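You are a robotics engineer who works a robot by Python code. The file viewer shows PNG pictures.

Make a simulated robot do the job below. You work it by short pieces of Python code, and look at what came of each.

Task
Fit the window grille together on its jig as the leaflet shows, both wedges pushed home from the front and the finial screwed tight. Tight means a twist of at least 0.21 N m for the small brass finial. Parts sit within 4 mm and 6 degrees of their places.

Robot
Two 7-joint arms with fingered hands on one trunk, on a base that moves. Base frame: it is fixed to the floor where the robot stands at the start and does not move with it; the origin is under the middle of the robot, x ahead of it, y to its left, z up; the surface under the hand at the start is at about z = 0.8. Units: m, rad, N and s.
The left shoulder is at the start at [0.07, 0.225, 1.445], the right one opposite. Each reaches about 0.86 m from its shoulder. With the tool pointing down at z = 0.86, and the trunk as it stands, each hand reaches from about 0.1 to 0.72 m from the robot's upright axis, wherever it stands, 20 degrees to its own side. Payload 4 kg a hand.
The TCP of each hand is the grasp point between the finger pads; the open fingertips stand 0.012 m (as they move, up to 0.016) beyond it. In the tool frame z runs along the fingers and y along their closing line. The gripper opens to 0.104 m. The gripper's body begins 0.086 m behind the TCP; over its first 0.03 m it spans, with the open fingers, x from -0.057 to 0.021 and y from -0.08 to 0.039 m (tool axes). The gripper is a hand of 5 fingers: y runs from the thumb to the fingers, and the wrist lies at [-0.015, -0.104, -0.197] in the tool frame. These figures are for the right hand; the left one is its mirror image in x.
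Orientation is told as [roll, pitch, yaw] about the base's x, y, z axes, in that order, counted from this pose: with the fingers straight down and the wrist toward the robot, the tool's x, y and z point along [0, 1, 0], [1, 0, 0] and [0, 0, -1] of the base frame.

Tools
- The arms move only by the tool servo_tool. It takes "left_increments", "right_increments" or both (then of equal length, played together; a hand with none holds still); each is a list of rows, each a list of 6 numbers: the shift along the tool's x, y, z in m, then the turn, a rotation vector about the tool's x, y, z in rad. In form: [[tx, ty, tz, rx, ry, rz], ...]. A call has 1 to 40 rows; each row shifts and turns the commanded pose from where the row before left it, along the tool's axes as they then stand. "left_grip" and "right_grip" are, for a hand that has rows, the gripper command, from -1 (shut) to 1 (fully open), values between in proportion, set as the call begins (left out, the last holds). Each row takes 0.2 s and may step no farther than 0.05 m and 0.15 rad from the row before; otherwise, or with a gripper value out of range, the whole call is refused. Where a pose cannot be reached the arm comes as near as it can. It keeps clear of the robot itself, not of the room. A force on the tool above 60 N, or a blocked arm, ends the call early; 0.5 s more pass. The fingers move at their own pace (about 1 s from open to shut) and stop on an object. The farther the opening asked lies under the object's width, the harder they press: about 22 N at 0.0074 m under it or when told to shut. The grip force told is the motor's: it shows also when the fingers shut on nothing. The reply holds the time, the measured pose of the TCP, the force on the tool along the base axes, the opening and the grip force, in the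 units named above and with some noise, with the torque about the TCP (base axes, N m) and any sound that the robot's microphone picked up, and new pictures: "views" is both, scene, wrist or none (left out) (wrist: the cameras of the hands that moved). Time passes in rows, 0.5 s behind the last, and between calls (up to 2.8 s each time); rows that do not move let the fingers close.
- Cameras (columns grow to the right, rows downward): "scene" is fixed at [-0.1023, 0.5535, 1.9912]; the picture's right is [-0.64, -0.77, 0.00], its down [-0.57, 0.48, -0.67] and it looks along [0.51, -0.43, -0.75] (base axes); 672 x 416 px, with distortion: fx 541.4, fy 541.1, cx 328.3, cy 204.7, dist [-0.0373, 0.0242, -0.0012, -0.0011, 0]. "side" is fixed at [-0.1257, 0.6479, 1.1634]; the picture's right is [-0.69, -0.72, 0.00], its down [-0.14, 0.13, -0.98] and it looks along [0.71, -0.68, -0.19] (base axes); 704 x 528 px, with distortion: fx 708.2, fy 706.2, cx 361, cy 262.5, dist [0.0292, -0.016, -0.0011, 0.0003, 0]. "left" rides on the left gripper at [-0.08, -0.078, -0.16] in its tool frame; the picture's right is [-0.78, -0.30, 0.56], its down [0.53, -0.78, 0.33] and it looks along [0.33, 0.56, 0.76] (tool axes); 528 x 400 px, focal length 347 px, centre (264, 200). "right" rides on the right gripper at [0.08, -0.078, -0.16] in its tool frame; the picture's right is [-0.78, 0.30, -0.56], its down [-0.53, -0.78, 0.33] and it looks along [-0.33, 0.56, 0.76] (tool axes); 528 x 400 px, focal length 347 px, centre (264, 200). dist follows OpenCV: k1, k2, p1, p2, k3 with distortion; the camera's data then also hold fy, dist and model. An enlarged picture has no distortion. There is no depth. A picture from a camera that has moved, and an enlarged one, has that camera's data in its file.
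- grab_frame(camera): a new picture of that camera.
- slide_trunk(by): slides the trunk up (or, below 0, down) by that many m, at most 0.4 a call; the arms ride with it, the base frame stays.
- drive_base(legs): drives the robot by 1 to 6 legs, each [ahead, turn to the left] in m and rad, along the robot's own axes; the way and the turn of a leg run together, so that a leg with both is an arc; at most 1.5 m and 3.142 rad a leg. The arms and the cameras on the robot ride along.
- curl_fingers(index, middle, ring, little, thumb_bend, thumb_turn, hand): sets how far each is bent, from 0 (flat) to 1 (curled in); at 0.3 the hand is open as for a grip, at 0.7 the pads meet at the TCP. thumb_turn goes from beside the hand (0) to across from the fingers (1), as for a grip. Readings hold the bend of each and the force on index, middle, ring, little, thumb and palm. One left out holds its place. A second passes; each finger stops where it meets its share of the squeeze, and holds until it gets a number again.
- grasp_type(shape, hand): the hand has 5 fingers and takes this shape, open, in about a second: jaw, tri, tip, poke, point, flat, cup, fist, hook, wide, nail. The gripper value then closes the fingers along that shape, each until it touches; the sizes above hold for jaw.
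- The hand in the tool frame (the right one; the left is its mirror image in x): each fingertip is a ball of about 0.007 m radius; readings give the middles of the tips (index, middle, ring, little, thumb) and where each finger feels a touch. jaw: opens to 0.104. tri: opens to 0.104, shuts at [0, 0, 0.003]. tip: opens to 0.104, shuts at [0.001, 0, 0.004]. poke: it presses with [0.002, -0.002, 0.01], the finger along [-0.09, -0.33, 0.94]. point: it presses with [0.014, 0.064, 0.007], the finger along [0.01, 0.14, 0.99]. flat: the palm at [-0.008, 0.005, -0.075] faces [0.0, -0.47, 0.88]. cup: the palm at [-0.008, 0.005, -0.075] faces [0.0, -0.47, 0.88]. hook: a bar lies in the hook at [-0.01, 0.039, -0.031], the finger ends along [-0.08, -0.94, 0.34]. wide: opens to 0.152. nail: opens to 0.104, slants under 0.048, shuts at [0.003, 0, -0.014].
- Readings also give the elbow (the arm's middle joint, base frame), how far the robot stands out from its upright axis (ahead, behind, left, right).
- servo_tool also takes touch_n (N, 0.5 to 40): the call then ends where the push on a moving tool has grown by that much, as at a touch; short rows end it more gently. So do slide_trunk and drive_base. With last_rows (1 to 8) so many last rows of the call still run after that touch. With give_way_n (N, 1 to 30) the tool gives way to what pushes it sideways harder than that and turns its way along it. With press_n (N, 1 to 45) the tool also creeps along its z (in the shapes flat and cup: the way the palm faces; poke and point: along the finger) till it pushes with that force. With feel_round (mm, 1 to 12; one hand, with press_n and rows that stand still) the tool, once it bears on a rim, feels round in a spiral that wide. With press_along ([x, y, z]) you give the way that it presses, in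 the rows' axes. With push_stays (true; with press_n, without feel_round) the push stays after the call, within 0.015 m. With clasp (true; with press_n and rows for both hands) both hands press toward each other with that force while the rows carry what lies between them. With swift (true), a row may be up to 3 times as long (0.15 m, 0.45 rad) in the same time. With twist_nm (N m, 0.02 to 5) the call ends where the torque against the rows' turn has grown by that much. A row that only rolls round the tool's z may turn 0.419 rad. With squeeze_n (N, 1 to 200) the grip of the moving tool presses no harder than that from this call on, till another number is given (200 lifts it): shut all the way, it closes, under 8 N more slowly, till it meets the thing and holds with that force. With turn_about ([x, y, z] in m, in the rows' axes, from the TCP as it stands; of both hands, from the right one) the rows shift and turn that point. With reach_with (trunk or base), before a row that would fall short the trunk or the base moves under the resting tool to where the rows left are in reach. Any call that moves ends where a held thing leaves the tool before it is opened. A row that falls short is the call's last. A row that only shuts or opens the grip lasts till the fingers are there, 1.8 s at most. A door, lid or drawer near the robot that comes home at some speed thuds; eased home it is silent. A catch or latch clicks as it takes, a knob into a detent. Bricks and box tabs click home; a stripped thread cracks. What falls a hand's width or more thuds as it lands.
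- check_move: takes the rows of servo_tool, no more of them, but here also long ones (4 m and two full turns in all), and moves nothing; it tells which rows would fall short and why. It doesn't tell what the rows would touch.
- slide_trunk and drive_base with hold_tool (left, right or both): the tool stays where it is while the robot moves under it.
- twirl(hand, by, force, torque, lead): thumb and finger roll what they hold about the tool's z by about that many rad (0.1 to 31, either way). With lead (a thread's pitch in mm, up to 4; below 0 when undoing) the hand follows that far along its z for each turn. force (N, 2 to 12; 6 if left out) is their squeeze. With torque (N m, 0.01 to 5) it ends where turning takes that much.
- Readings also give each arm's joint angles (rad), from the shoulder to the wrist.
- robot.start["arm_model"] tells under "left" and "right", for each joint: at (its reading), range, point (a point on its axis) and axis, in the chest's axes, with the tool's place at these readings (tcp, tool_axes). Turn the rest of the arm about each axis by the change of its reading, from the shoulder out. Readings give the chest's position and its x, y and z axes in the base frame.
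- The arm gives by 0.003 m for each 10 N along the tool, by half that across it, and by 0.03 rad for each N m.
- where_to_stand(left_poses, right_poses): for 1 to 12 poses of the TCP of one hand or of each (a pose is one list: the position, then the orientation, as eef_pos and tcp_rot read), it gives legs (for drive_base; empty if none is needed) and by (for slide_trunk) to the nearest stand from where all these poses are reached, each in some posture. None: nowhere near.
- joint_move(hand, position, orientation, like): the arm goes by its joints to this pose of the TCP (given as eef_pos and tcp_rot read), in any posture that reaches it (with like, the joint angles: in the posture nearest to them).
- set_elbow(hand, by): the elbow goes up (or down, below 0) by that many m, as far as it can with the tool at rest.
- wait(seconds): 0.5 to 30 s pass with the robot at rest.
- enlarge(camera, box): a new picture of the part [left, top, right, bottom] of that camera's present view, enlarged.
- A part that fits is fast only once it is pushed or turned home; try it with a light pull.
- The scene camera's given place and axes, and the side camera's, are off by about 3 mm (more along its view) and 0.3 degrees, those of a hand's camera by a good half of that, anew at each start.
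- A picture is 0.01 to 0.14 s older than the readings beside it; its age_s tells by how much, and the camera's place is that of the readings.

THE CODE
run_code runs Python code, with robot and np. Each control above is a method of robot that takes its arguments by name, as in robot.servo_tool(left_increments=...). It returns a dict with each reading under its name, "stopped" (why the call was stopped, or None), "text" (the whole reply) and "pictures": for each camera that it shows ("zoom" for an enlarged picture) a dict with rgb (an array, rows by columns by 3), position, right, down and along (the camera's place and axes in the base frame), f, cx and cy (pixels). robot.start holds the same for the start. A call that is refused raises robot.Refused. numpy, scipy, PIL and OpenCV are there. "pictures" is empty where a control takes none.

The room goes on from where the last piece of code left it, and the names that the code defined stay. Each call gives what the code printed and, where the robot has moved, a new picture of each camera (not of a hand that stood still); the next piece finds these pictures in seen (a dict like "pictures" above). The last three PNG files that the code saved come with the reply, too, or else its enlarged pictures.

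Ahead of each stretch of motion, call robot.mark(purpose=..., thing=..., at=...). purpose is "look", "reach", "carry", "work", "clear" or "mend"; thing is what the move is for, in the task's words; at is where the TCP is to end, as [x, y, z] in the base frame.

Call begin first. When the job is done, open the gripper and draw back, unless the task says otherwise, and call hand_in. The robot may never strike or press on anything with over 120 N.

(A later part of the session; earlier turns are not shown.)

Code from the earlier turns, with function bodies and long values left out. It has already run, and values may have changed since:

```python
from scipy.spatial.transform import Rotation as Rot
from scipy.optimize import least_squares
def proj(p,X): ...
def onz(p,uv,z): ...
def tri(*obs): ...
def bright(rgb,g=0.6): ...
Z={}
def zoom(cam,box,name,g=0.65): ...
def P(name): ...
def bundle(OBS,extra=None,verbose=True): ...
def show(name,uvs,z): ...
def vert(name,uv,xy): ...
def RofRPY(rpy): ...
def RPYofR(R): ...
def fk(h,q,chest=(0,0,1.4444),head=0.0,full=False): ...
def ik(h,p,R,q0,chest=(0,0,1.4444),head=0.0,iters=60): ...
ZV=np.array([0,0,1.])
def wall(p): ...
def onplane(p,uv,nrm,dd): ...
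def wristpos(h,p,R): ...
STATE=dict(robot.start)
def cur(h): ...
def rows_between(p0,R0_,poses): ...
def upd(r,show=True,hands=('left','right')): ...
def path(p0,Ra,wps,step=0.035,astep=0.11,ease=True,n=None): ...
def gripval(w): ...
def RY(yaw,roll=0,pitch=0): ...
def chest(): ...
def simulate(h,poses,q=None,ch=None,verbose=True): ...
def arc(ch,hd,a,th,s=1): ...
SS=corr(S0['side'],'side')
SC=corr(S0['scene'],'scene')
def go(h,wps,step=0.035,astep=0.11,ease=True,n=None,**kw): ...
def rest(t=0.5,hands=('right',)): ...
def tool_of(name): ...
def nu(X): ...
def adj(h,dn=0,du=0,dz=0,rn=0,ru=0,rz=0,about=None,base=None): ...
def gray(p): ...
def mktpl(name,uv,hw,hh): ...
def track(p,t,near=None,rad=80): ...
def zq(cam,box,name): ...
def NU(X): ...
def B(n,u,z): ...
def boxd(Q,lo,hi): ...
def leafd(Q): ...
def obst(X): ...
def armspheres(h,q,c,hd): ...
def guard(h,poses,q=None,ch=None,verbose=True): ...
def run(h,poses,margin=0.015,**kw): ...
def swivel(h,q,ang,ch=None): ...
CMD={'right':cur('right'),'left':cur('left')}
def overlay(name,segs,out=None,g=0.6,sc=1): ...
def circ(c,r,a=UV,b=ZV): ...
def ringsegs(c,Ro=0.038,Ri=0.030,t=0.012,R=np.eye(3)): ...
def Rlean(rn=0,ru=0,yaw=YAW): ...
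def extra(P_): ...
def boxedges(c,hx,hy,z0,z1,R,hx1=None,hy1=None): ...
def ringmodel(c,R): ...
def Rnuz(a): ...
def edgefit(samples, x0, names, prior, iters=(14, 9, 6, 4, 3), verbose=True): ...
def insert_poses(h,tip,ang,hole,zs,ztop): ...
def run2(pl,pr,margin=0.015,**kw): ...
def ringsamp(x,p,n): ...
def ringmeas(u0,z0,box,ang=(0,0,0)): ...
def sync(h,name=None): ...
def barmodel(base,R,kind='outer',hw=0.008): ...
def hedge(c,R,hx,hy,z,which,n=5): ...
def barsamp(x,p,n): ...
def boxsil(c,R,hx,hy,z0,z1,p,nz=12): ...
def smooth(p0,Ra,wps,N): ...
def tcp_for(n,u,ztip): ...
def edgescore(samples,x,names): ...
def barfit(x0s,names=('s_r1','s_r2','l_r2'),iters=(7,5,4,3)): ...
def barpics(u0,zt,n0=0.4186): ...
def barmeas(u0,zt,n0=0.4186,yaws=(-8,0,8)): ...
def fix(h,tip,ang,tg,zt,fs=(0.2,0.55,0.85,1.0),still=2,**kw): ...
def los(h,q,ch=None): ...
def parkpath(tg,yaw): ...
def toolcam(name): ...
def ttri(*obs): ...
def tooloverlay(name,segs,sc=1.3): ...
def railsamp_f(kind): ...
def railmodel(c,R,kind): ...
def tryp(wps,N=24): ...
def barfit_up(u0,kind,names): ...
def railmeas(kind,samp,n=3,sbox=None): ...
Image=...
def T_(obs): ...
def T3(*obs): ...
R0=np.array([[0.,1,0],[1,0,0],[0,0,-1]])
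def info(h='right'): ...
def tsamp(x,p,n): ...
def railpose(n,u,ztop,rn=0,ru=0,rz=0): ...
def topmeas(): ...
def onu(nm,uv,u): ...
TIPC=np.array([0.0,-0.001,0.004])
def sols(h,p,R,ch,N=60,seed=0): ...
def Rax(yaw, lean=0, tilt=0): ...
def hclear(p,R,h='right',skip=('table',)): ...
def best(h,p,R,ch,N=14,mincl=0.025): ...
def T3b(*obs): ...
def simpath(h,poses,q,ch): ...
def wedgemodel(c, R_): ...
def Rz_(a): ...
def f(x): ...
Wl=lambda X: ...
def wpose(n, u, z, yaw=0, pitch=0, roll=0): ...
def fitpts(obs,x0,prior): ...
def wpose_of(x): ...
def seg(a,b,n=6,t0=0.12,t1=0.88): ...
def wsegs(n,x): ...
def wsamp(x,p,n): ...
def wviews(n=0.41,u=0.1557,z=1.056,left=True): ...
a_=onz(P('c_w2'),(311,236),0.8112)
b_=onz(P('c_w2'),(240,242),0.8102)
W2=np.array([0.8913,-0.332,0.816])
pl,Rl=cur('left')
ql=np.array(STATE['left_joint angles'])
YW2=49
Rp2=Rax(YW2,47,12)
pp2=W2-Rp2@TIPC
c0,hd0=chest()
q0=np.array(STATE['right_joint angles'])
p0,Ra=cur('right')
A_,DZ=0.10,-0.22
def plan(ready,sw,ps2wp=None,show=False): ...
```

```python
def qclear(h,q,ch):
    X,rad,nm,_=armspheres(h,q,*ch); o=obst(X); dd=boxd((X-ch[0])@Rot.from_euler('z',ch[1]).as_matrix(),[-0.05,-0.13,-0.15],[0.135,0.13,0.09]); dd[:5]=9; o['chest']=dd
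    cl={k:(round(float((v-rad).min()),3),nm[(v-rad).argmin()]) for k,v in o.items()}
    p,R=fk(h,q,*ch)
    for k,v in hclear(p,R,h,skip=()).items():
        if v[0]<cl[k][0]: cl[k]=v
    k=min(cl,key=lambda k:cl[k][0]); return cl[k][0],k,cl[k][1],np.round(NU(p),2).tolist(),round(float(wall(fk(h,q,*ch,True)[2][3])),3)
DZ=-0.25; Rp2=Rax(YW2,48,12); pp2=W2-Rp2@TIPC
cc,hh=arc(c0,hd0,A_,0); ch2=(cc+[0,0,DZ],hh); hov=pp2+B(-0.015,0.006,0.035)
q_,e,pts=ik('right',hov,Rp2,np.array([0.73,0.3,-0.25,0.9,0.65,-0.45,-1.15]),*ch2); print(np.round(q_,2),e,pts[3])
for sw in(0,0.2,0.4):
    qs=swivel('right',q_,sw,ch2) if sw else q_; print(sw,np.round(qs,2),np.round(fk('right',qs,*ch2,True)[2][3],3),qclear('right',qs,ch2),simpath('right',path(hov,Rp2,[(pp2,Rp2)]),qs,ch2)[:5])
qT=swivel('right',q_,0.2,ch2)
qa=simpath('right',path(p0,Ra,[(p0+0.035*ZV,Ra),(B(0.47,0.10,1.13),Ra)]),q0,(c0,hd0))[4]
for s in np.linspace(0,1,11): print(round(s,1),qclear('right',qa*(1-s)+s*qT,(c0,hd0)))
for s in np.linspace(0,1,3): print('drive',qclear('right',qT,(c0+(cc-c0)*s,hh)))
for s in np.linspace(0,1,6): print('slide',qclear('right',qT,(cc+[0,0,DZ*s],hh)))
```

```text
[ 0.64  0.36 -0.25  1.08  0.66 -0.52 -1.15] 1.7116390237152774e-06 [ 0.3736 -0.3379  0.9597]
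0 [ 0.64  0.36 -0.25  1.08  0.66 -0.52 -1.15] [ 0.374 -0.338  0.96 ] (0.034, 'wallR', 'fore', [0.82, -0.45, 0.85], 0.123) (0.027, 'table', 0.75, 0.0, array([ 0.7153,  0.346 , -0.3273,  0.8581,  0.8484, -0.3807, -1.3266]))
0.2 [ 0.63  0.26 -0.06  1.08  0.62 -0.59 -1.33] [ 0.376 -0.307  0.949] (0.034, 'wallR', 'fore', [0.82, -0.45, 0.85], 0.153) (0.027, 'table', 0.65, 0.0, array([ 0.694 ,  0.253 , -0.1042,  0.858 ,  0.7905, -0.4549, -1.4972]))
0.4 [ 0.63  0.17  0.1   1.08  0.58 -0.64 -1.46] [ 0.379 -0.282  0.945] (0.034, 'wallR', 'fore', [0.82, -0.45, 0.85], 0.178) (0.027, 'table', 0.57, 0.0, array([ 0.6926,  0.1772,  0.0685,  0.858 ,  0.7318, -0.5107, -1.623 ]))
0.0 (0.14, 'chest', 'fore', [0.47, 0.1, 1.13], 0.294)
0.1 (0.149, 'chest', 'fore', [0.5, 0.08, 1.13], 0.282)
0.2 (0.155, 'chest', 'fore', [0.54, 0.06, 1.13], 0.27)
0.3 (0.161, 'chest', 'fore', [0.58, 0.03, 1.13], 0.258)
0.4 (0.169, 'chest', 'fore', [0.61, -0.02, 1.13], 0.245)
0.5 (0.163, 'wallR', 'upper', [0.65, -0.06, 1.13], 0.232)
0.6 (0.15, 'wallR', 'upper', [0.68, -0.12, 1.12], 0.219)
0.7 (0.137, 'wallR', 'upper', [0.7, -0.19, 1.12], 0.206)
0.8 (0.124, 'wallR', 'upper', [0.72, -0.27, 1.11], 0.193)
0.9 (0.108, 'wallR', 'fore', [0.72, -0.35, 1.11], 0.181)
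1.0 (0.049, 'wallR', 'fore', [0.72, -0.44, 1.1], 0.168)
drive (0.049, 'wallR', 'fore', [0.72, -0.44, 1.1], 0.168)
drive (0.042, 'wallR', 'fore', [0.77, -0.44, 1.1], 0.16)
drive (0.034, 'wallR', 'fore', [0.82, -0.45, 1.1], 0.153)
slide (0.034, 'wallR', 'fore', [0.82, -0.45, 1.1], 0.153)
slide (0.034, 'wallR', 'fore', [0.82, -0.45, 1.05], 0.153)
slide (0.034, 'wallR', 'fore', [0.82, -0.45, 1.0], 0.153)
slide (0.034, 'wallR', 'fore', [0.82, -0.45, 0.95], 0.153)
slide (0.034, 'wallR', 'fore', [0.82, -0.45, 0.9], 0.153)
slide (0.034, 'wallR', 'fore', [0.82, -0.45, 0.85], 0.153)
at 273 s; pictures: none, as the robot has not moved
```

```python
print([NU(onz(P('c_w2'),uv,0.8007)) for uv in((253,41),(672,280),(175,98))],[NU(onz(SC,uv,0.8007)) for uv in((490,218),(430,185))])
robot.mark(purpose='clear',thing='first wedge',at=[float(v) for v in B(0.41,0.156,1.10)])
p0,Ra=sync('right')
r=run('right',[(p0,Ra),(p0,Ra),(p0+0.006*ZV,Ra),(p0+0.022*ZV,Ra),(p0+0.036*ZV,Ra)],grip=gripval(0.034),margin=-0.02,show=False)
r=upd(robot.grasp_type(shape='tip',hand='right'),False)
robot.mark(purpose='reach',thing='second wedge',at=[float(v) for v in pp2])
r=go('right',[(B(0.47,0.10,1.13),Ra)],grip=gripval(0.022),n=4)
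hov=pp2+B(-0.02,0.014,0.04)
q_,e,pts=ik('right',hov,Rp2,qT,*ch2); qT=q_
qa=np.array(STATE['right_joint angles']); print([qclear('right',qa*(1-s)+s*qT,(c0,hd0))[:2] for s in np.linspace(0,1,6)],[qclear('right',qT,(cc+[0,0,DZ*s],hh))[:2] for s in(0,.5,1)])
pJ=hov-(ch2[0]-c0); rpy=Rot.from_matrix(Rp2@R0.T).as_euler('xyz'); print(pJ,np.degrees(rpy),np.round(qT,2))
zoom('side',[285,215,345,275],'s_w',0.55)
```

```text
[array([ 0.897 , -0.5039,  0.8007]), array([ 0.7787, -0.5042,  0.8007]), array([ 0.8972, -0.4783,  0.8007])] [array([ 0.2989, -0.5023,  0.8007]), array([ 0.5049, -0.4968,  0.8007])]
guard right {} ikerr 0.0000 jointmargin 0.14 q [ 0.84 -0.26 -1.57  1.59  0.06 -1.74  1.46] elb [ 0.306 -0.121  1.236]
guard right {} ikerr 0.0000 jointmargin 0.17 q [ 0.93 -0.11 -1.44  1.68  0.15 -1.69  1.35] elb [ 0.335 -0.17   1.252]
t 277.8 stopped None
right p [0.4484, 0.1665, 1.1302] rpy° [-0.69, -7.85, 9.34] F [0.1, -0.1, -0.2] T [-0.01, -0.01, -0.01] w 0.0289 g 7.6 elb [0.3512, -0.1719, 1.2769] wall 0.290
  >> right joints allow a turn about the tool's z of: [0.698, -2.793] | stops so far: 1
[(0.138, 'chest'), (0.162, 'chest'), (0.172, 'chest'), (0.151, 'wallR'), (0.127, 'wallR'), (0.057, 'wallR')] [(0.042, 'wallR'), (0.037, 'leaf'), (0.042, 'wallR')]
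[ 0.7675 -0.3183  1.1088] [-48. -12.  49.] [ 0.6   0.24 -0.05  1.14  0.58 -0.62 -1.29]
at 278 s; pictures: scene, right, side, s_w.png
```

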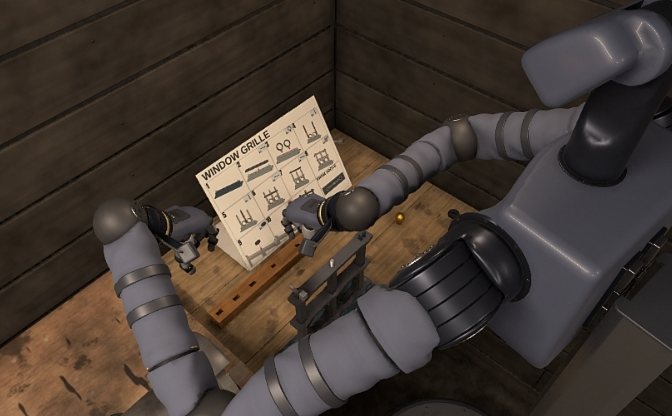

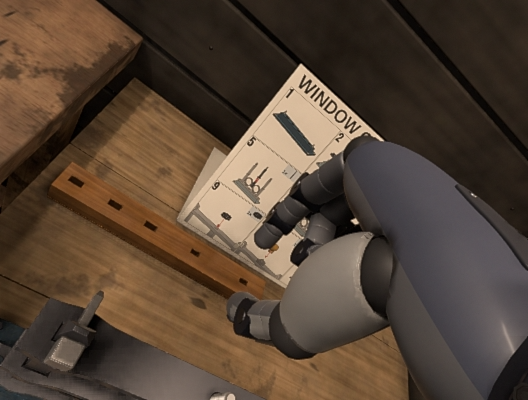

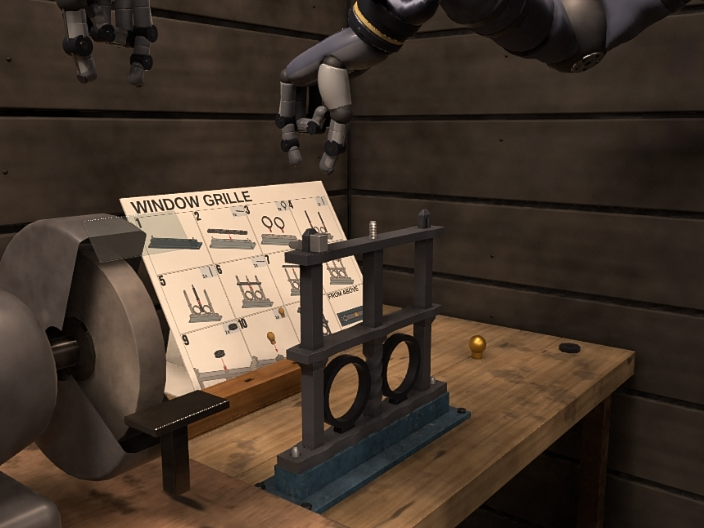

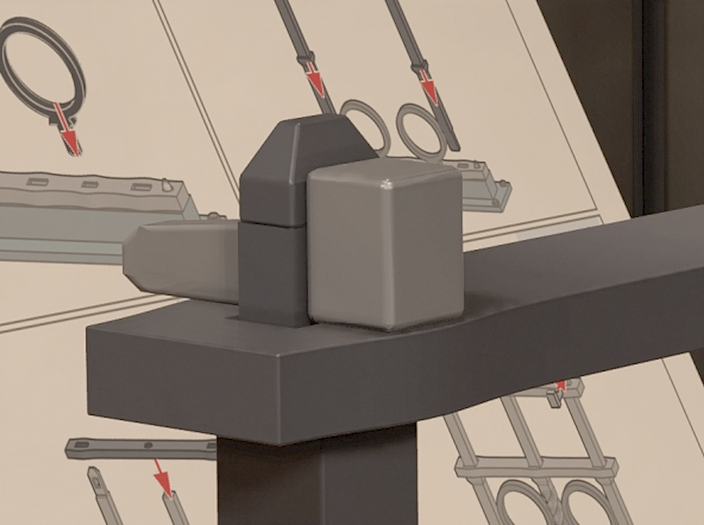

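```python
r=upd(robot.joint_move(hand='right',position=[float(v) for v in pJ],orientation=[float(v) for v in rpy],like=[float(v) for v in qT]))
print(STATE['right_joint angles'],STATE['chest position']); sync('right')
q=np.array(STATE['right_joint angles']); c1,h1=chest(); cc,hh=arc(c1,h1,A_,0)
print([qclear('right',q,(cc+[0,0,DZ*s],hh)) for s in(0,.5,1)])
```

```text
t 281.5 stopped None
left p [0.4821, 0.3592, 1.2075] rpy° [-0.06, -0.06, -69.9] F [-0.2, 0.6, -0.4] T [0.0, -0.01, -0.01] w 0.0381 g 0.0 elb [0.1716, 0.5023, 1.2988] wall 0.984
right p [0.7672, -0.3188, 1.1096] rpy° [-47.84, -12.09, 49.22] F [0.1, 0.5, 0.1] T [0.02, 0.0, -0.02] w 0.0185 g 0.1 elb [0.2696, -0.304, 1.1925] wall 0.172
  >> stops so far: 1
[0.606, 0.253, -0.058, 1.14, 0.59, -0.621, -1.283] [0.003, 0.0017, 1.4448]
[(0.041, 'wallR', 'fore', [0.81, -0.44, 1.11], 0.154), (0.037, 'leaf', 0, [0.81, -0.44, 0.98], 0.154), (0.041, 'wallR', 'fore', [0.81, -0.44, 0.86], 0.154)]
at 282 s; pictures: scene, right, side, 675_zoom.png
```

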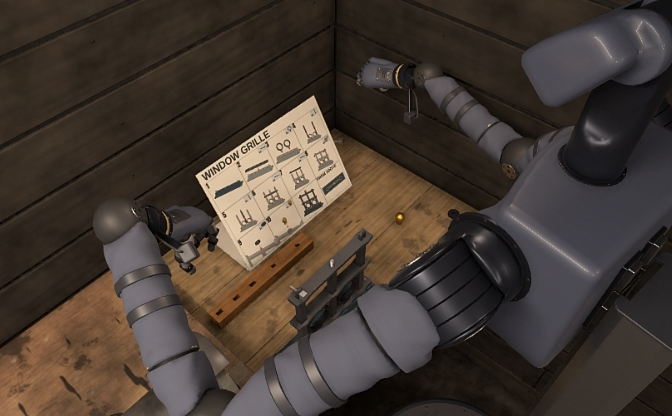

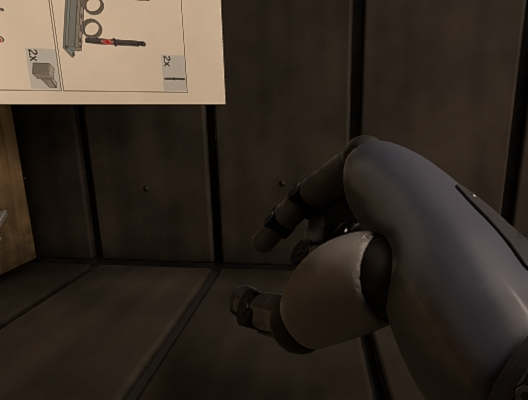

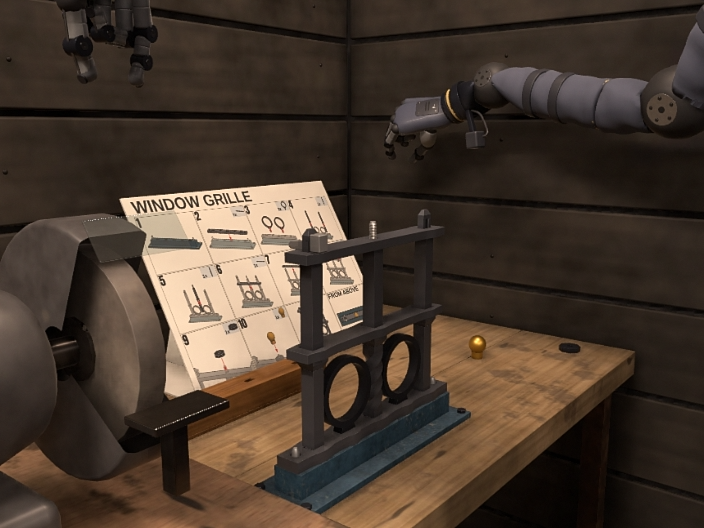

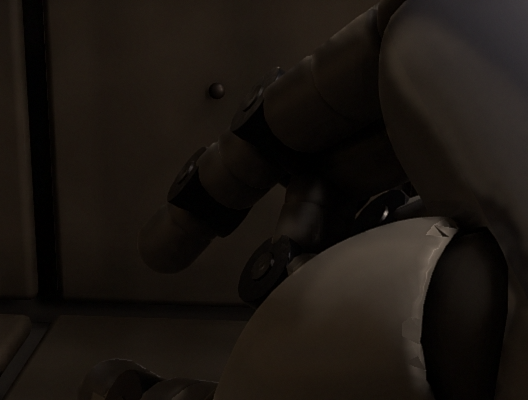

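```python
Z['r_f']=robot.grab_frame(camera='right')['pictures']['right']
X,e=tri((P('r_f'),(226,104)),(SS,(323,181)),(SC,(316,95))); print(NU(X),e)
r=upd(robot.drive_base(legs=[[0.10,0.0]],hold_tool='left',touch_n=10)); print(STATE['robot x, y, heading'],STATE['chest position'],STATE['left_joint angles'])
q=np.array(STATE['right_joint angles']); c1,h1=chest()
print([qclear('right',q,(c1+[0,0,DZ*s],h1)) for s in(0,.3,.5,.7,1)])
q=np.array(STATE['left_joint angles']); pl,Rl=cur('left')
for s in np.linspace(0.05,1,20):
    q,e,pts=ik('left',pl,Rl,q,c1+[0,0,DZ*s],h1)
    if round(s*20)%5==0: print(np.round(pts[3],2),np.round(q,2),qclear('left',q,(c1+[0,0,DZ*s],h1))[:3])
```

```text
[ 0.8232 -0.3348  1.0677] [1.7, 1.0, 2.5]
t 284.3 stopped None
left p [0.4817, 0.3595, 1.2099] rpy° [0.0, -0.06, -69.9] F [0.2, 0.5, 0.3] T [0.02, -0.03, 0.0] w 0.0381 g 0.0 elb [0.1743, 0.5242, 1.303] wall 1.005
right p [0.8674, -0.3207, 1.1106] rpy° [-47.78, -12.09, 49.16] F [-0.7, 0.7, 0.0] T [0.01, 0.02, -0.01] w 0.0185 g 0.0 elb [0.3702, -0.3061, 1.1935] wall 0.155
  >> stops so far: 1
[0.1062, 0.0022, -0.003] [0.1044, 0.0005, 1.4452] [-0.161, 1.112, 0.375, 2.026, 1.74, -1.52, -0.864]
[(0.043, 'wallR', 'fore', [0.81, -0.44, 1.11], 0.155), (0.043, 'wallR', 'fore', [0.81, -0.44, 1.03], 0.155), (0.035, 'leaf', 0, [0.81, -0.44, 0.98], 0.155), (0.031, 'leaf', 0, [0.81, -0.44, 0.93], 0.155), (0.041, 'leaf', 15, [0.81, -0.44, 0.86], 0.155)]
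[0.19 0.54 1.28] [-0.05  1.22  0.4   2.03  1.87 -1.57 -0.77] (0.122, 'grinder', 'upper')
[0.2  0.55 1.26] [ 0.08  1.37  0.37  2.    2.02 -1.58 -0.71] (0.105, 'grinder', 'upper')
[0.19 0.55 1.28] [ 0.16  1.61  0.29  1.92  2.24 -1.51 -0.74] (0.123, 'grinder', 'upper')
[0.19 0.54 1.29] [ 0.1   1.82  0.36  1.81  2.43 -1.5  -0.79] (0.11, 'grinder', 'upper')
at 284 s; pictures: scene, right, side
```

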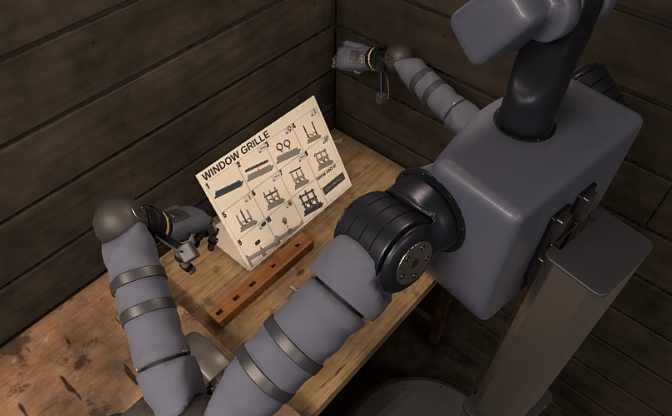

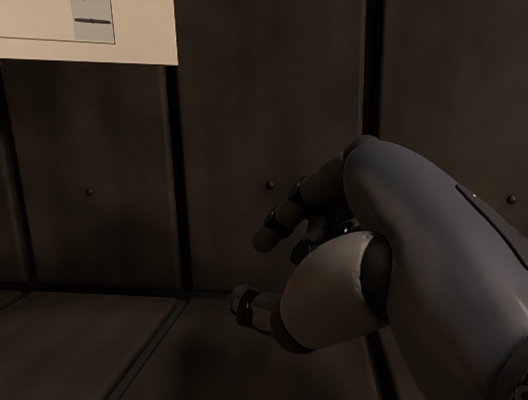

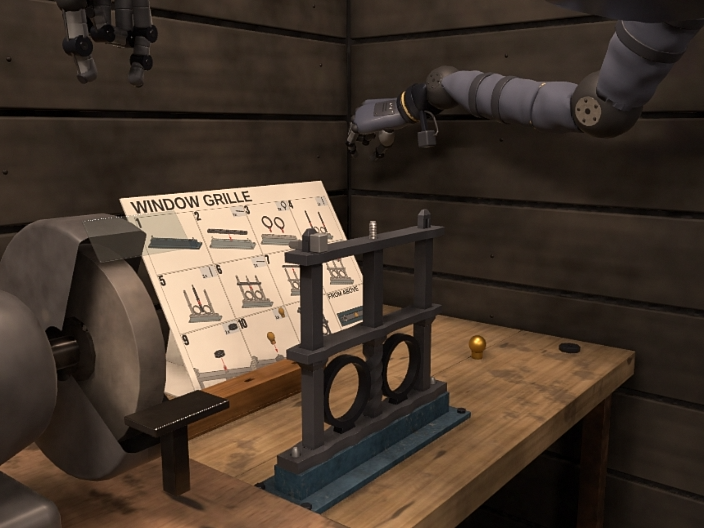

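```python
r=upd(robot.slide_trunk(by=-0.17,hold_tool='left')); print(STATE['chest position'],STATE['left_joint angles'])
cl_=qclear('left',np.array(STATE['left_joint angles']),chest()); print(cl_,qclear('right',np.array(STATE['right_joint angles']),chest()))
if cl_[0]>0.06 and not r['stopped']:
    r=upd(robot.slide_trunk(by=-0.08,hold_tool='left',touch_n=6)); print(STATE['chest position'],STATE['left_joint angles'])
    print(qclear('left',np.array(STATE['left_joint angles']),chest()),qclear('right',np.array(STATE['right_joint angles']),chest()))
    wc=np.array([0.8913,-0.3325,0.8007]); zq('right',[0,0,528,400],'r_f'); uv=proj(P('r_f'),wc+[0.01,0.01,0.01])[0]; print(uv)
    zoom('right',[uv[0]-55,uv[1]-45,uv[0]+55,uv[1]+38],'r_w0',0.5); Z['r_w']=Z['r_w0']; overlay('r_w',wedgemodel(wc,Rz_(49)),g=0.5,sc=1.3); print(STATE['right_fingertips'])
```

```text
t 287.4 stopped None
left p [0.4819, 0.36, 1.2099] rpy° [-0.06, -0.06, -69.9] F [-0.2, 1.2, 0.6] T [0.01, 0.0, -0.02] w 0.0381 g 0.2 elb [0.1987, 0.5555, 1.2693] wall 1.032
right p [0.8683, -0.3183, 0.9403] rpy° [-47.78, -12.09, 49.16] F [0.3, -0.4, -0.2] T [0.0, 0.01, 0.0] w 0.0185 g 0.2 elb [0.3694, -0.3072, 1.0253] wall 0.154
  >> stops so far: 1
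[0.1045, 0.0013, 1.2768] [0.147, 1.52, 0.323, 1.946, 2.159, -1.55, -0.712]
(0.112, 'grinder', 'upper', [0.53, 0.29, 1.21], 1.033) (0.029, 'leaf', 0, [0.81, -0.44, 0.94], 0.156)
t 292.8 stopped None
left p [0.4818, 0.3601, 1.2094] rpy° [-0.06, -0.06, -69.9] F [0.2, -0.2, -0.3] T [0.03, -0.02, 0.01] w 0.0381 g 0.0 elb [0.1888, 0.5464, 1.2798] wall 1.025
right p [0.8674, -0.3189, 0.8599] rpy° [-47.78, -11.97, 49.16] F [0.1, 0.8, -0.6] T [-0.01, -0.06, -0.01] w 0.0185 g 0.0 elb [0.3693, -0.3073, 0.9425] wall 0.154
  >> stops so far: 1
[0.1038, 0.0, 1.196] [0.091, 1.801, 0.389, 1.812, 2.414, -1.517, -0.78]
(0.109, 'grinder', 'upper', [0.53, 0.29, 1.21], 1.023) (0.042, 'wallR', 'fore', [0.81, -0.44, 0.86], 0.154)
[191.6119 257.819 ]
[[-0.0004, 0.0174, 0.0046], [-0.0091, -0.0035, -0.0466], [-0.0255, -0.0069, -0.0559], [-0.0357, -0.008, -0.0625], [-0.0004, -0.0197, 0.0044]]
at 293 s; pictures: scene, right, side, r_w0.png, r_w.png
```

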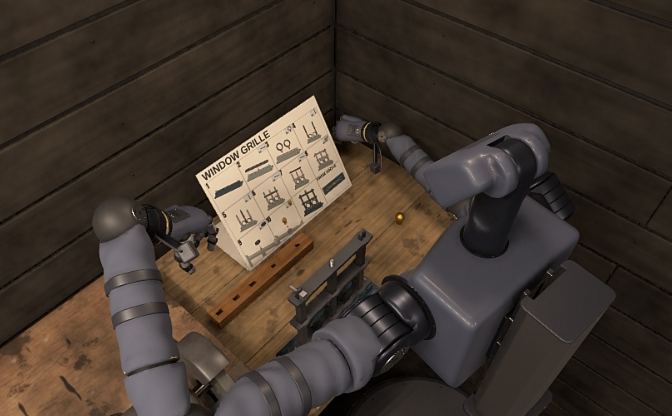

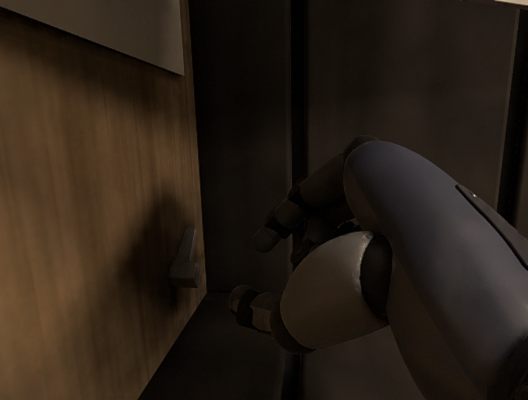

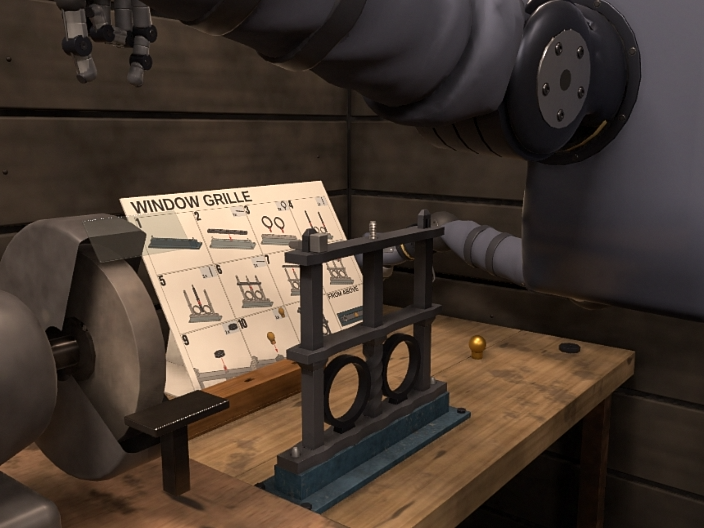

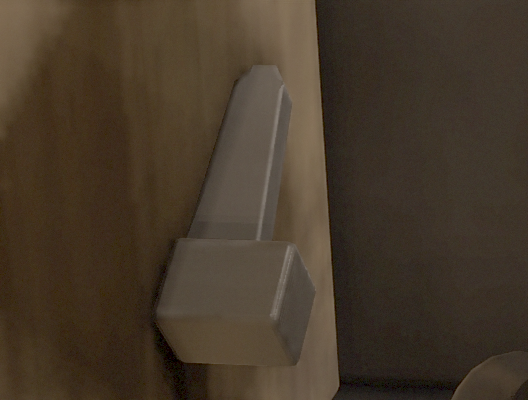

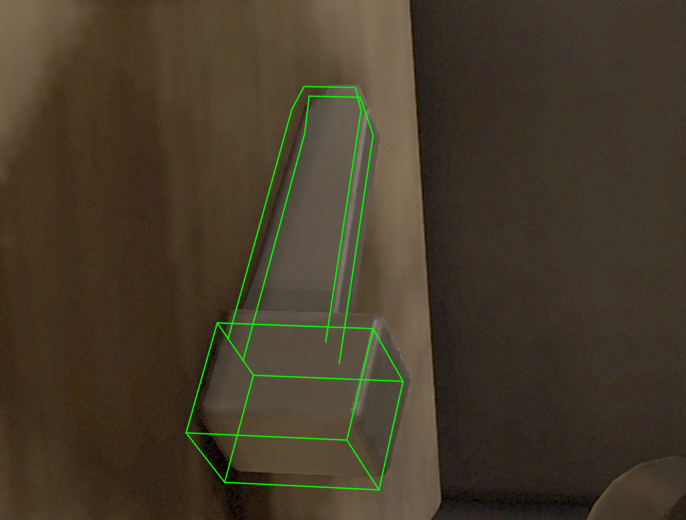

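```python
def fitflat(obs,x0,zfree=False):
    def f(x):
        c=np.array([x[0],x[1],0.8007+x[3]]); R_=Rz_(x[2]); r_=[x[3]/(0.003 if zfree else 0.0001)]
        for nm,M,uv in obs: r_+=list((proj(P(nm),c+R_@np.array(M))[0]-uv)/2.5)
        return np.array(r_)
    s=least_squares(f,x0,x_scale=[.001,.001,1,.001]); print(np.round(s.x,4),np.round(s.fun[1:]*2.5).astype(int).tolist()); return s.x
H=0.0057
o1=[('r_w',(-H,H,.0162),(273,319)),('r_w',(H,H,.0162),(291,242)),('r_w',(H,-H,.0162),(315,292)),('r_w',(-H,-H,.0162),(295,366)),('r_w',(-H,H,.0003),(156,314)),('r_w',(H,H,.0003),(176,238)),('r_w',(-H,-H,.0003),(181,361)),('r_w',(.034,.0025,.0078),(283,86)),('r_w',(.034,.0025,0),(236,82))]
o2=[('c_w2',(H,H,.0162),(316,230)),('c_w2',(-H,H,.0162),(372,231)),('c_w2',(-H,-H,.0162),(372,196)),('c_w2',(H,-H,.0162),(318,195)),('c_w2',(H,H,.0003),(311,289)),('c_w2',(-H,H,.0003),(367,290))]
x1=fitflat(o1,[0.8913,-0.3325,49,0]); x2=fitflat(o2,[0.8913,-0.3325,49,0]); x3=fitflat(o1+o2,[0.8913,-0.3325,49,0],True); x4=fitflat(o1,[0.8913,-0.3325,49,0],True)
Z['r_wA']=Z['r_w']; o1=[('r_wA',)+o[1:] for o in o1]
```

```text
[ 0.8938 -0.3318 44.822   0.    ] [-1, 2, 1, 2, -3, -4, -1, -3, -2, 2, 2, 2, -1, -3, 4, 0, -1, 3]
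[ 0.8917 -0.3323 46.8541  0.    ] [-1, 1, -3, 2, -1, 1, 0, 0, 3, -2, 1, -1]
[ 0.8904 -0.3309 44.5863  0.0014] [0, 3, 3, 2, -1, -3, 0, 0, -3, 3, 2, 2, -2, -1, 5, -2, 0, 1, -2, 1, -5, 4, -1, 3, 0, 0, 2, -1, -1, 1]
[ 0.8914 -0.3311 44.3126  0.0009] [-1, 2, 2, 1, -2, -4, -1, -2, -3, 2, 2, 1, -2, -2, 5, -1, 0, 2]
at 293 s; pictures: none, as the robot has not moved
```

```python
w2=np.array([0.8917,-0.3313,0.8014]); YW2=44.6
TIPC=np.array([-0.0004,-0.001,0.0042]); Rp2=Rax(YW2,46,12); pp2=w2+[0,0,0.0152]-Rp2@TIPC
p0,Ra=sync('right')
ps=path(p0,Ra,[(pp2+[0,0,0.028],Rp2),(pp2+[0,0,0.009],Rp2)],step=0.012,astep=0.05); print(min(min([v[0] for v in hclear(*w).values()]+[0.05]) for w in ps))
r=run('right',ps,margin=0.012,still=1,touch_n=4); print(STATE['right_fingertips'])
zoom('right',[185,205,315,325],'r_w',0.45); pt,Rt=tool_of('r_w'); overlay('r_w',wedgemodel(w2,Rz_(YW2)),out='r_w1',g=0.45,sc=1.3)
zoom('scene',[322,120,362,150],'c_w',0.5)
Wl=lambda X:np.round((np.array(X)-w2)@Rz_(YW2),4); tp=np.array(STATE['right_fingertips']); print(Wl(pt+tp[[0,4]]@Rt.T))
```

```text
0.038
guard right {'wallR': (0.038, 'fore', 2), 'leaf': (0.041, 'cam', 5), 'table': (0.043, 'cam', 5)} ikerr 0.0000 jointmargin 0.62 q [ 0.69  0.21 -0.05  0.91  0.56 -0.5  -1.29] elb [ 0.394 -0.295  0.96 ]
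t 295.3 stopped None
right p [0.8879, -0.3302, 0.827] rpy° [-45.95, -11.92, 44.35] F [-0.9, -0.4, 1.1] T [-0.03, 0.0, 0.04] w 0.0185 g 0.1 elb [0.3937, -0.2963, 0.96] wall 0.161
  >> right joints allow a turn about the tool's z of: [1.047, -1.047] | stops so far: 1
[[-0.0004, 0.0174, 0.0046], [-0.0091, -0.0035, -0.0466], [-0.0255, -0.0069, -0.0559], [-0.0357, -0.008, -0.0625], [-0.0004, -0.0197, 0.0044]]
[[ 0.0174  0.0012  0.0271]
 [-0.0189  0.0015  0.0196]]
at 295 s; pictures: scene, right, side, r_w.png, r_w1.png, c_w.png
```

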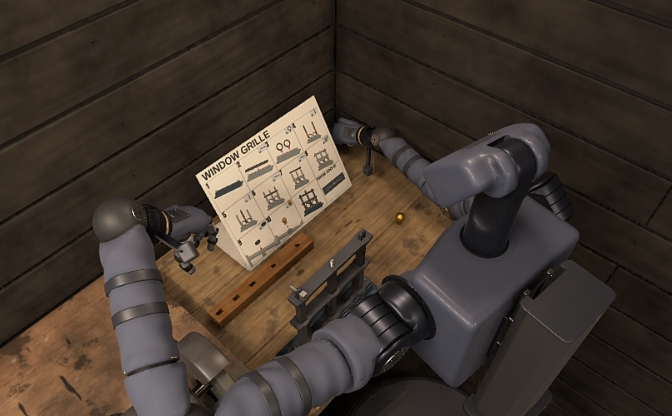

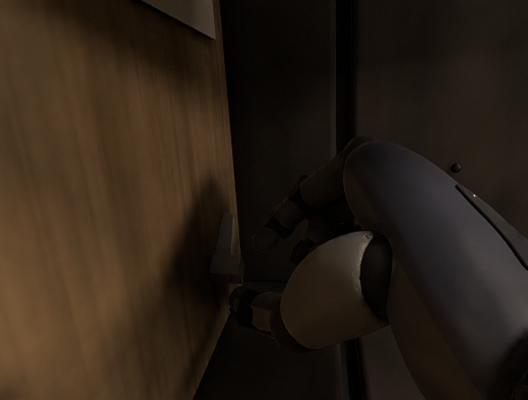

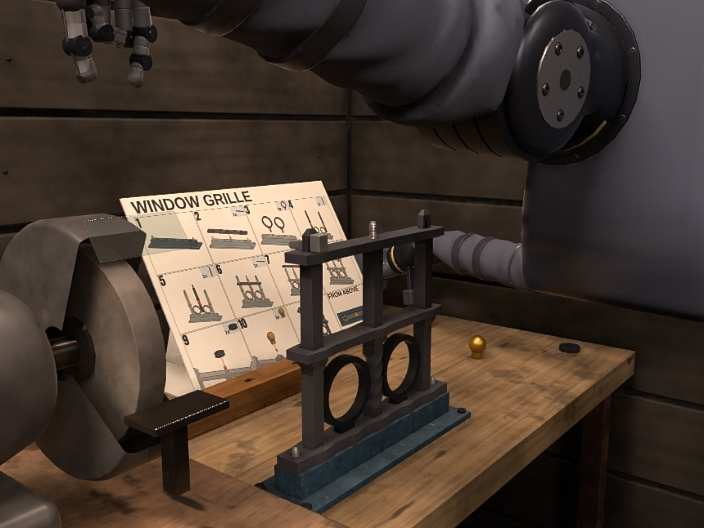

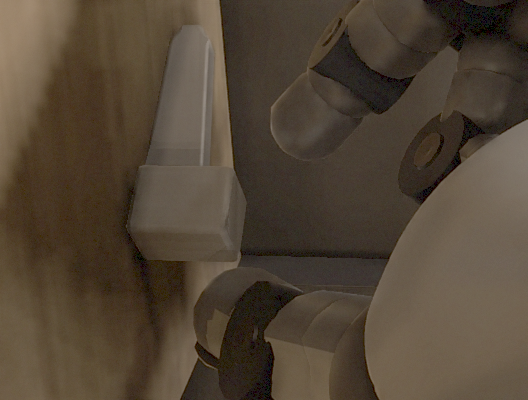

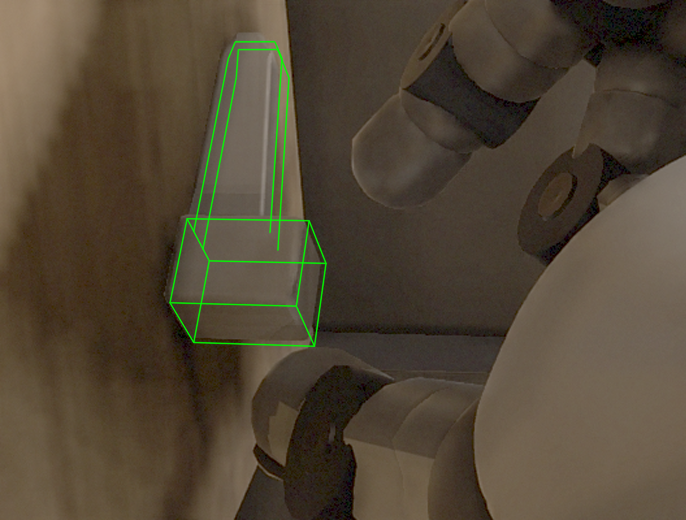

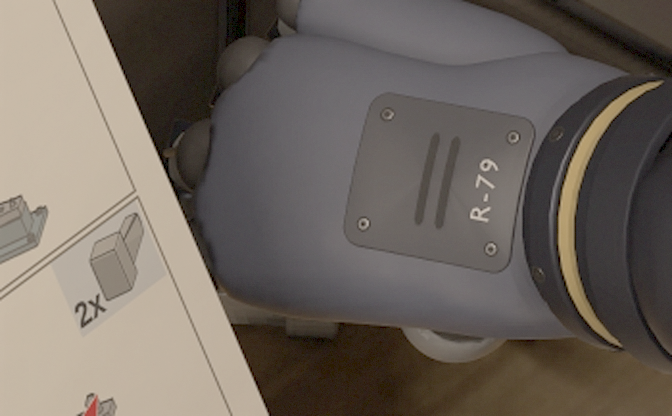

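```python
o3=[('r_w',(-H,H,.0162),(224,231)),('r_w',(H,H,.0162),(233,168)),('r_w',(H,-H,.0162),(246,202)),('r_w',(-H,-H,.0162),(239,261)),('r_w',(-H,H,.0003),(128,226)),('r_w',(H,H,.0003),(140,166)),('r_w',(-H,-H,.0003),(147,259)),('r_w',(.034,.0025,.0078),(207,41)),('r_w',(.034,.0025,0),(173,38))]
for o in(o3,o1+o3,o1+o3+o2):
    x=fitflat(o,[0.8913,-0.3325,45,0],True); w_=np.array([x[0],x[1],0.8007+x[3]]); print(np.round((pt+tp[[0,4]]@Rt.T-w_)@Rz_(x[2]),4).tolist())
x=fitflat(o3,[0.8913,-0.3325,45,0]); w_=np.array([x[0],x[1],0.8007+x[3]]); print(np.round((pt+tp[[0,4]]@Rt.T-w_)@Rz_(x[2]),4).tolist())
print(proj(P('r_w'),pt+tp[[0,4]]@Rt.T))
```

```text
[ 0.8889 -0.3298 44.4211  0.0009] [-1, 0, 0, 0, -1, -2, -2, 0, 0, 2, 1, 0, -1, -1, 6, -2, -1, 2]
[[0.0183, -0.0018, 0.0269], [-0.018, -0.0017, 0.0193]]
[ 0.8941 -0.3317 45.2256 -0.0003] [-2, 1, 0, 1, -4, -6, -2, -4, -3, 1, 1, 1, -2, -4, 2, -2, -2, 1, 0, 1, 0, 2, 0, -2, -1, -1, 4, 3, 4, 3, 2, -2, 6, 2, 1, 5]
[[0.016, 0.003, 0.028], [-0.0203, 0.0037, 0.0205]]
[ 0.891  -0.3309 44.9051  0.0009] [-2, 2, 0, 1, -3, -5, -2, -2, -5, 2, 0, 1, -3, -3, 2, -3, -2, 0, 2, 3, 2, 3, 2, 0, 0, 2, 4, 5, 5, 3, 3, 1, 8, 2, 2, 5, -4, 2, -6, 4, -2, 3, -2, 1, 0, -1, -3, 1]
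[[0.0176, 0.0004, 0.0269], [-0.0187, 0.0008, 0.0194]]
[ 0.8919 -0.3308 45.2663  0.    ] [-2, 0, -1, 1, -2, -3, -3, -1, 1, 3, 1, 1, 0, -2, 5, -1, -2, 3]
[[0.0169, 0.0008, 0.0278], [-0.0194, 0.0015, 0.0202]]
[[309.4523 125.9209]
 [240.7055 323.4975]]
at 295 s; pictures: none, as the robot has not moved
```

```python
p0,Ra=sync('right'); Aw=Rz_(45)
p1=p0+Aw@np.array([0.0005,-0.0008,-0.0082])
r=run('right',[(p0+(p1-p0)*[1,1,0.35],Ra),(p0+(p1-p0)*[1,1,0.75],Ra),(p1,Ra)],touch_n=2.5,margin=0.012); info()
zoom('right',[195,205,305,315],'r_w',0.45); pt,Rt=tool_of('r_w'); w_=np.array([0.8915,-0.3309,0.8012]); print(np.round((pt+tp[[0,4]]@Rt.T-w_)@Aw,4).tolist())
```

```text
guard right {'wallR': (0.04, 'fore', 2), 'leaf': (0.037, 'cam', 2), 'table': (0.034, 'cam', 2)} ikerr 0.0001 jointmargin 0.62 q [ 0.69  0.22 -0.07  0.88  0.58 -0.47 -1.29] elb [ 0.394 -0.295  0.96 ]
t 296.2 stopped None
right p [0.8889, -0.3314, 0.8193] rpy° [-45.89, -11.86, 44.52] F [0.3, 0.0, 0.3] T [-0.03, -0.02, -0.04] w 0.0185 g 0.0 elb [0.3933, -0.2969, 0.9617] wall 0.161
  >> right joints allow a turn about the tool's z of: [1.745, -1.047] | stops so far: 1
F [0.1, 0.1, 0.1, 0.1, 0.0, 0.1] tips [-0.0004, 0.0174, 0.0046] [-0.0004, -0.0197, 0.0044] touch [[0.0072, 0.0104, 0.0024], [-0.0091, 0.0099, 0.0032], None, None, [0.0002, -0.0094, 0.0029]]
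[[0.0176, -0.0031, 0.0185], [-0.0187, -0.0026, 0.0109]]
at 296 s; pictures: scene, right, side, r_w.png
```

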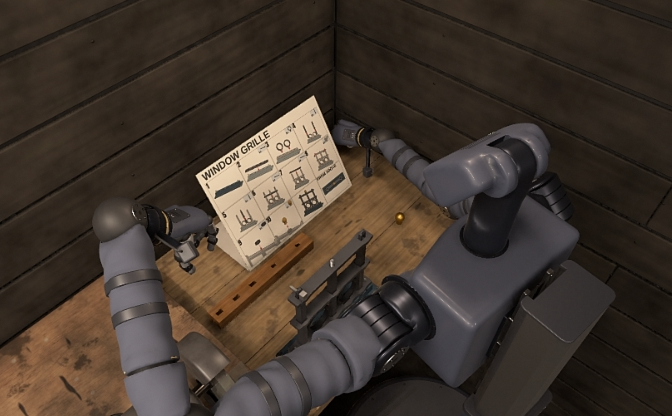

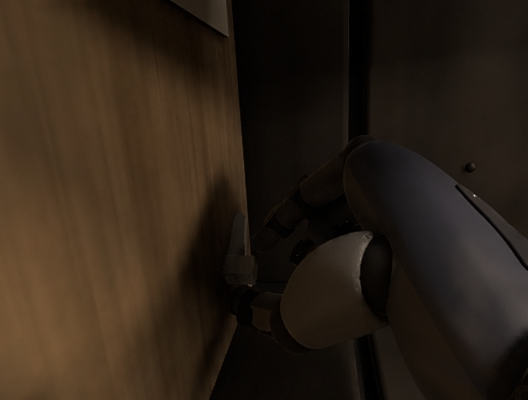

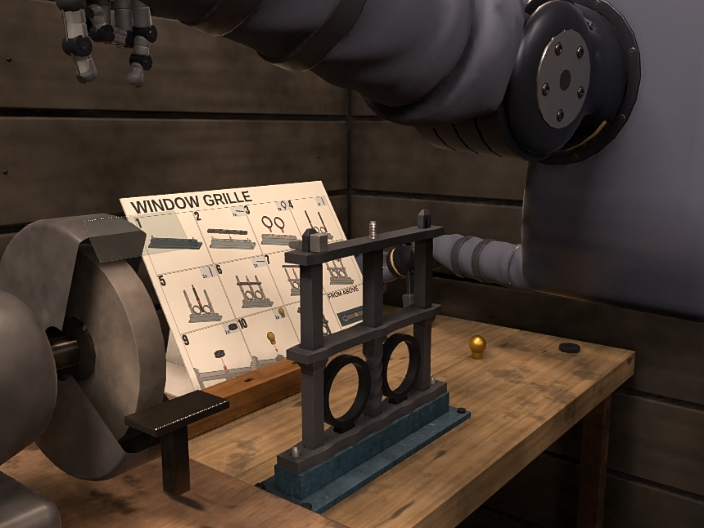

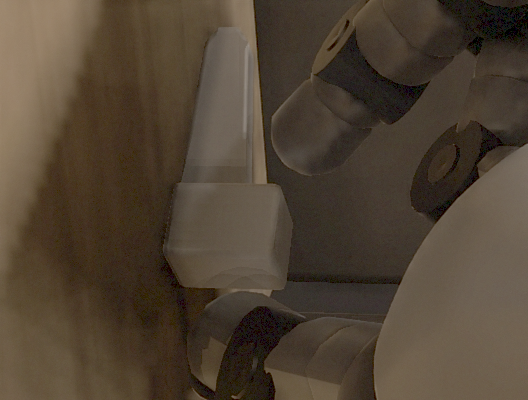

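```python
Z['r_wC']=Z['r_w']
o4=[('r_wC',(-H,H,.0162),(274,257)),('r_wC',(H,H,.0162),(279,185)),('r_wC',(H,-H,.0162),(293,222)),('r_wC',(-H,-H,.0162),(285,289)),('r_wC',(-H,H,.0003),(164,250)),('r_wC',(H,H,.0003),(175,183)),('r_wC',(-H,-H,.0003),(181,286)),('r_wC',(.034,.0025,.0078),(247,42)),('r_wC',(.034,.0025,0),(208,41))]
for o,zf in((o4,True),(o4,False),(o1+o4,True),(o1+o4+o2,True)):
    x=fitflat(o,[0.8913,-0.3325,45,0],zf); w_=np.array([x[0],x[1],0.8007+x[3]]); print(np.round((pt+tp[[0,4]]@Rt.T-w_)@Rz_(x[2]),4).tolist())
L_=[]
for i in range(4):
    zq('right',[195,205,305,315],'r_t'); L_.append(tool_of('r_t')[0])
print(np.round(L_,4),pt,cur('right')[0],p1)
```

```text
[ 0.8881 -0.3312 44.3725  0.0006] [-3, -1, 1, 0, -1, -2, -1, 0, 0, 3, 1, 0, 0, 0, 5, -1, -2, 0]
[[0.0203, -0.0051, 0.0183], [-0.0161, -0.005, 0.0108]]
[ 0.8905 -0.332  45.0766  0.    ] [-4, -1, 0, 0, -2, -2, -2, -1, 0, 3, 2, 1, 1, -1, 4, 0, -2, 1]
[[0.0191, -0.0031, 0.0189], [-0.0172, -0.0026, 0.0114]]
[ 0.893  -0.3321 45.085  -0.    ] [-4, 6, -1, 6, -5, -1, -4, 1, -5, 6, -1, 6, -4, 1, 1, 2, -3, 5, -1, -7, 3, -4, 0, -7, 1, -6, 5, -2, 6, -3, 5, -6, 7, -2, 1, -1]
[[0.0174, -0.0012, 0.019], [-0.0189, -0.0007, 0.0115]]
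[ 0.8914 -0.3316 44.9319  0.0005] [-4, 7, -1, 6, -5, 0, -4, 2, -6, 6, -2, 5, -5, 2, 1, 1, -4, 4, 1, -6, 4, -3, 2, -6, 2, -5, 5, -1, 6, -3, 5, -5, 8, -3, 2, -1, -3, 1, -5, 3, -1, 2, -1, 0, 1, -2, -1, 0]
[[0.0182, -0.0026, 0.0185], [-0.0181, -0.0022, 0.0109]]
[[ 0.8911 -0.3304  0.8189]
 [ 0.8911 -0.3304  0.8189]
 [ 0.8911 -0.3304  0.8189]
 [ 0.8911 -0.3304  0.8189]] [ 0.8911 -0.3304  0.8189] [ 0.8889 -0.3314  0.8193] [ 0.889  -0.3282  0.8195]
at 296 s; pictures: 695_zoom.png, 696_zoom.png, 697_zoom.png
```

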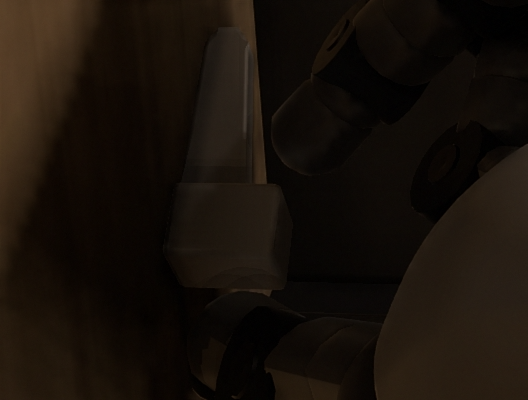

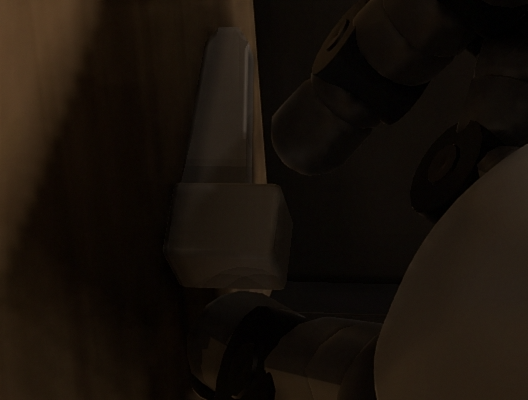

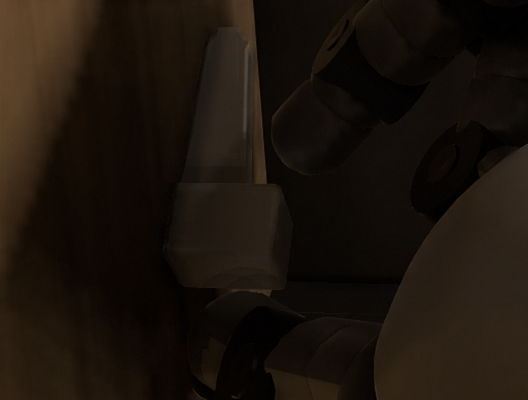

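```python
p0,Ra=CMD['right']
r=run('right',[(p0+Aw@np.array([-0.0008,0.003,-0.0003]),Ra)],still=1,margin=0.012,show=False)
zq('right',[195,205,305,315],'r_wD'); Image.fromarray(bright(Z['r_wD']['rgb'],0.45)).save('r_wD.png'); pt0,Rt0=tool_of('r_wD')
r=run('right',[],still=5,grip=-1,squeeze_n=5.5); info(); print(STATE['right_fingertips'])
zoom('right',[195,205,305,315],'r_w',0.45)
```

```text
guard right {'wallR': (0.042, 'fore', 0), 'leaf': (0.038, 'cam', 0), 'table': (0.034, 'cam', 0)} ikerr 0.0000 jointmargin 0.62 q [ 0.68  0.22 -0.06  0.9   0.56 -0.48 -1.28] elb [ 0.391 -0.295  0.957]
t 298.9 stopped None
right p [0.8866, -0.3275, 0.8186] rpy° [-45.89, -11.97, 44.46] F [0.2, -0.8, 0.0] T [0.01, 0.0, 0.03] w 0.0069 g 5.4 elb [0.3925, -0.297, 0.9594] wall 0.161
  >> right joints allow a turn about the tool's z of: [1.745, -1.047] | stops so far: 1
F [6.4, 0.0, 0.1, 0.0, 5.9, 0.1] tips [0.0006, 0.011, 0.0046] [-0.0002, -0.0122, 0.0033] touch [[-0.0002, 0.0076, 0.0035], None, None, None, [0.0011, -0.0056, 0.0035]]
[[0.0006, 0.011, 0.0046], [-0.0082, -0.0035, -0.0569], [-0.0249, -0.0057, -0.064], [-0.0359, -0.0074, -0.0691], [-0.0002, -0.0122, 0.0033]]
at 299 s; pictures: scene, right, side, r_wD.png, r_w.png
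```

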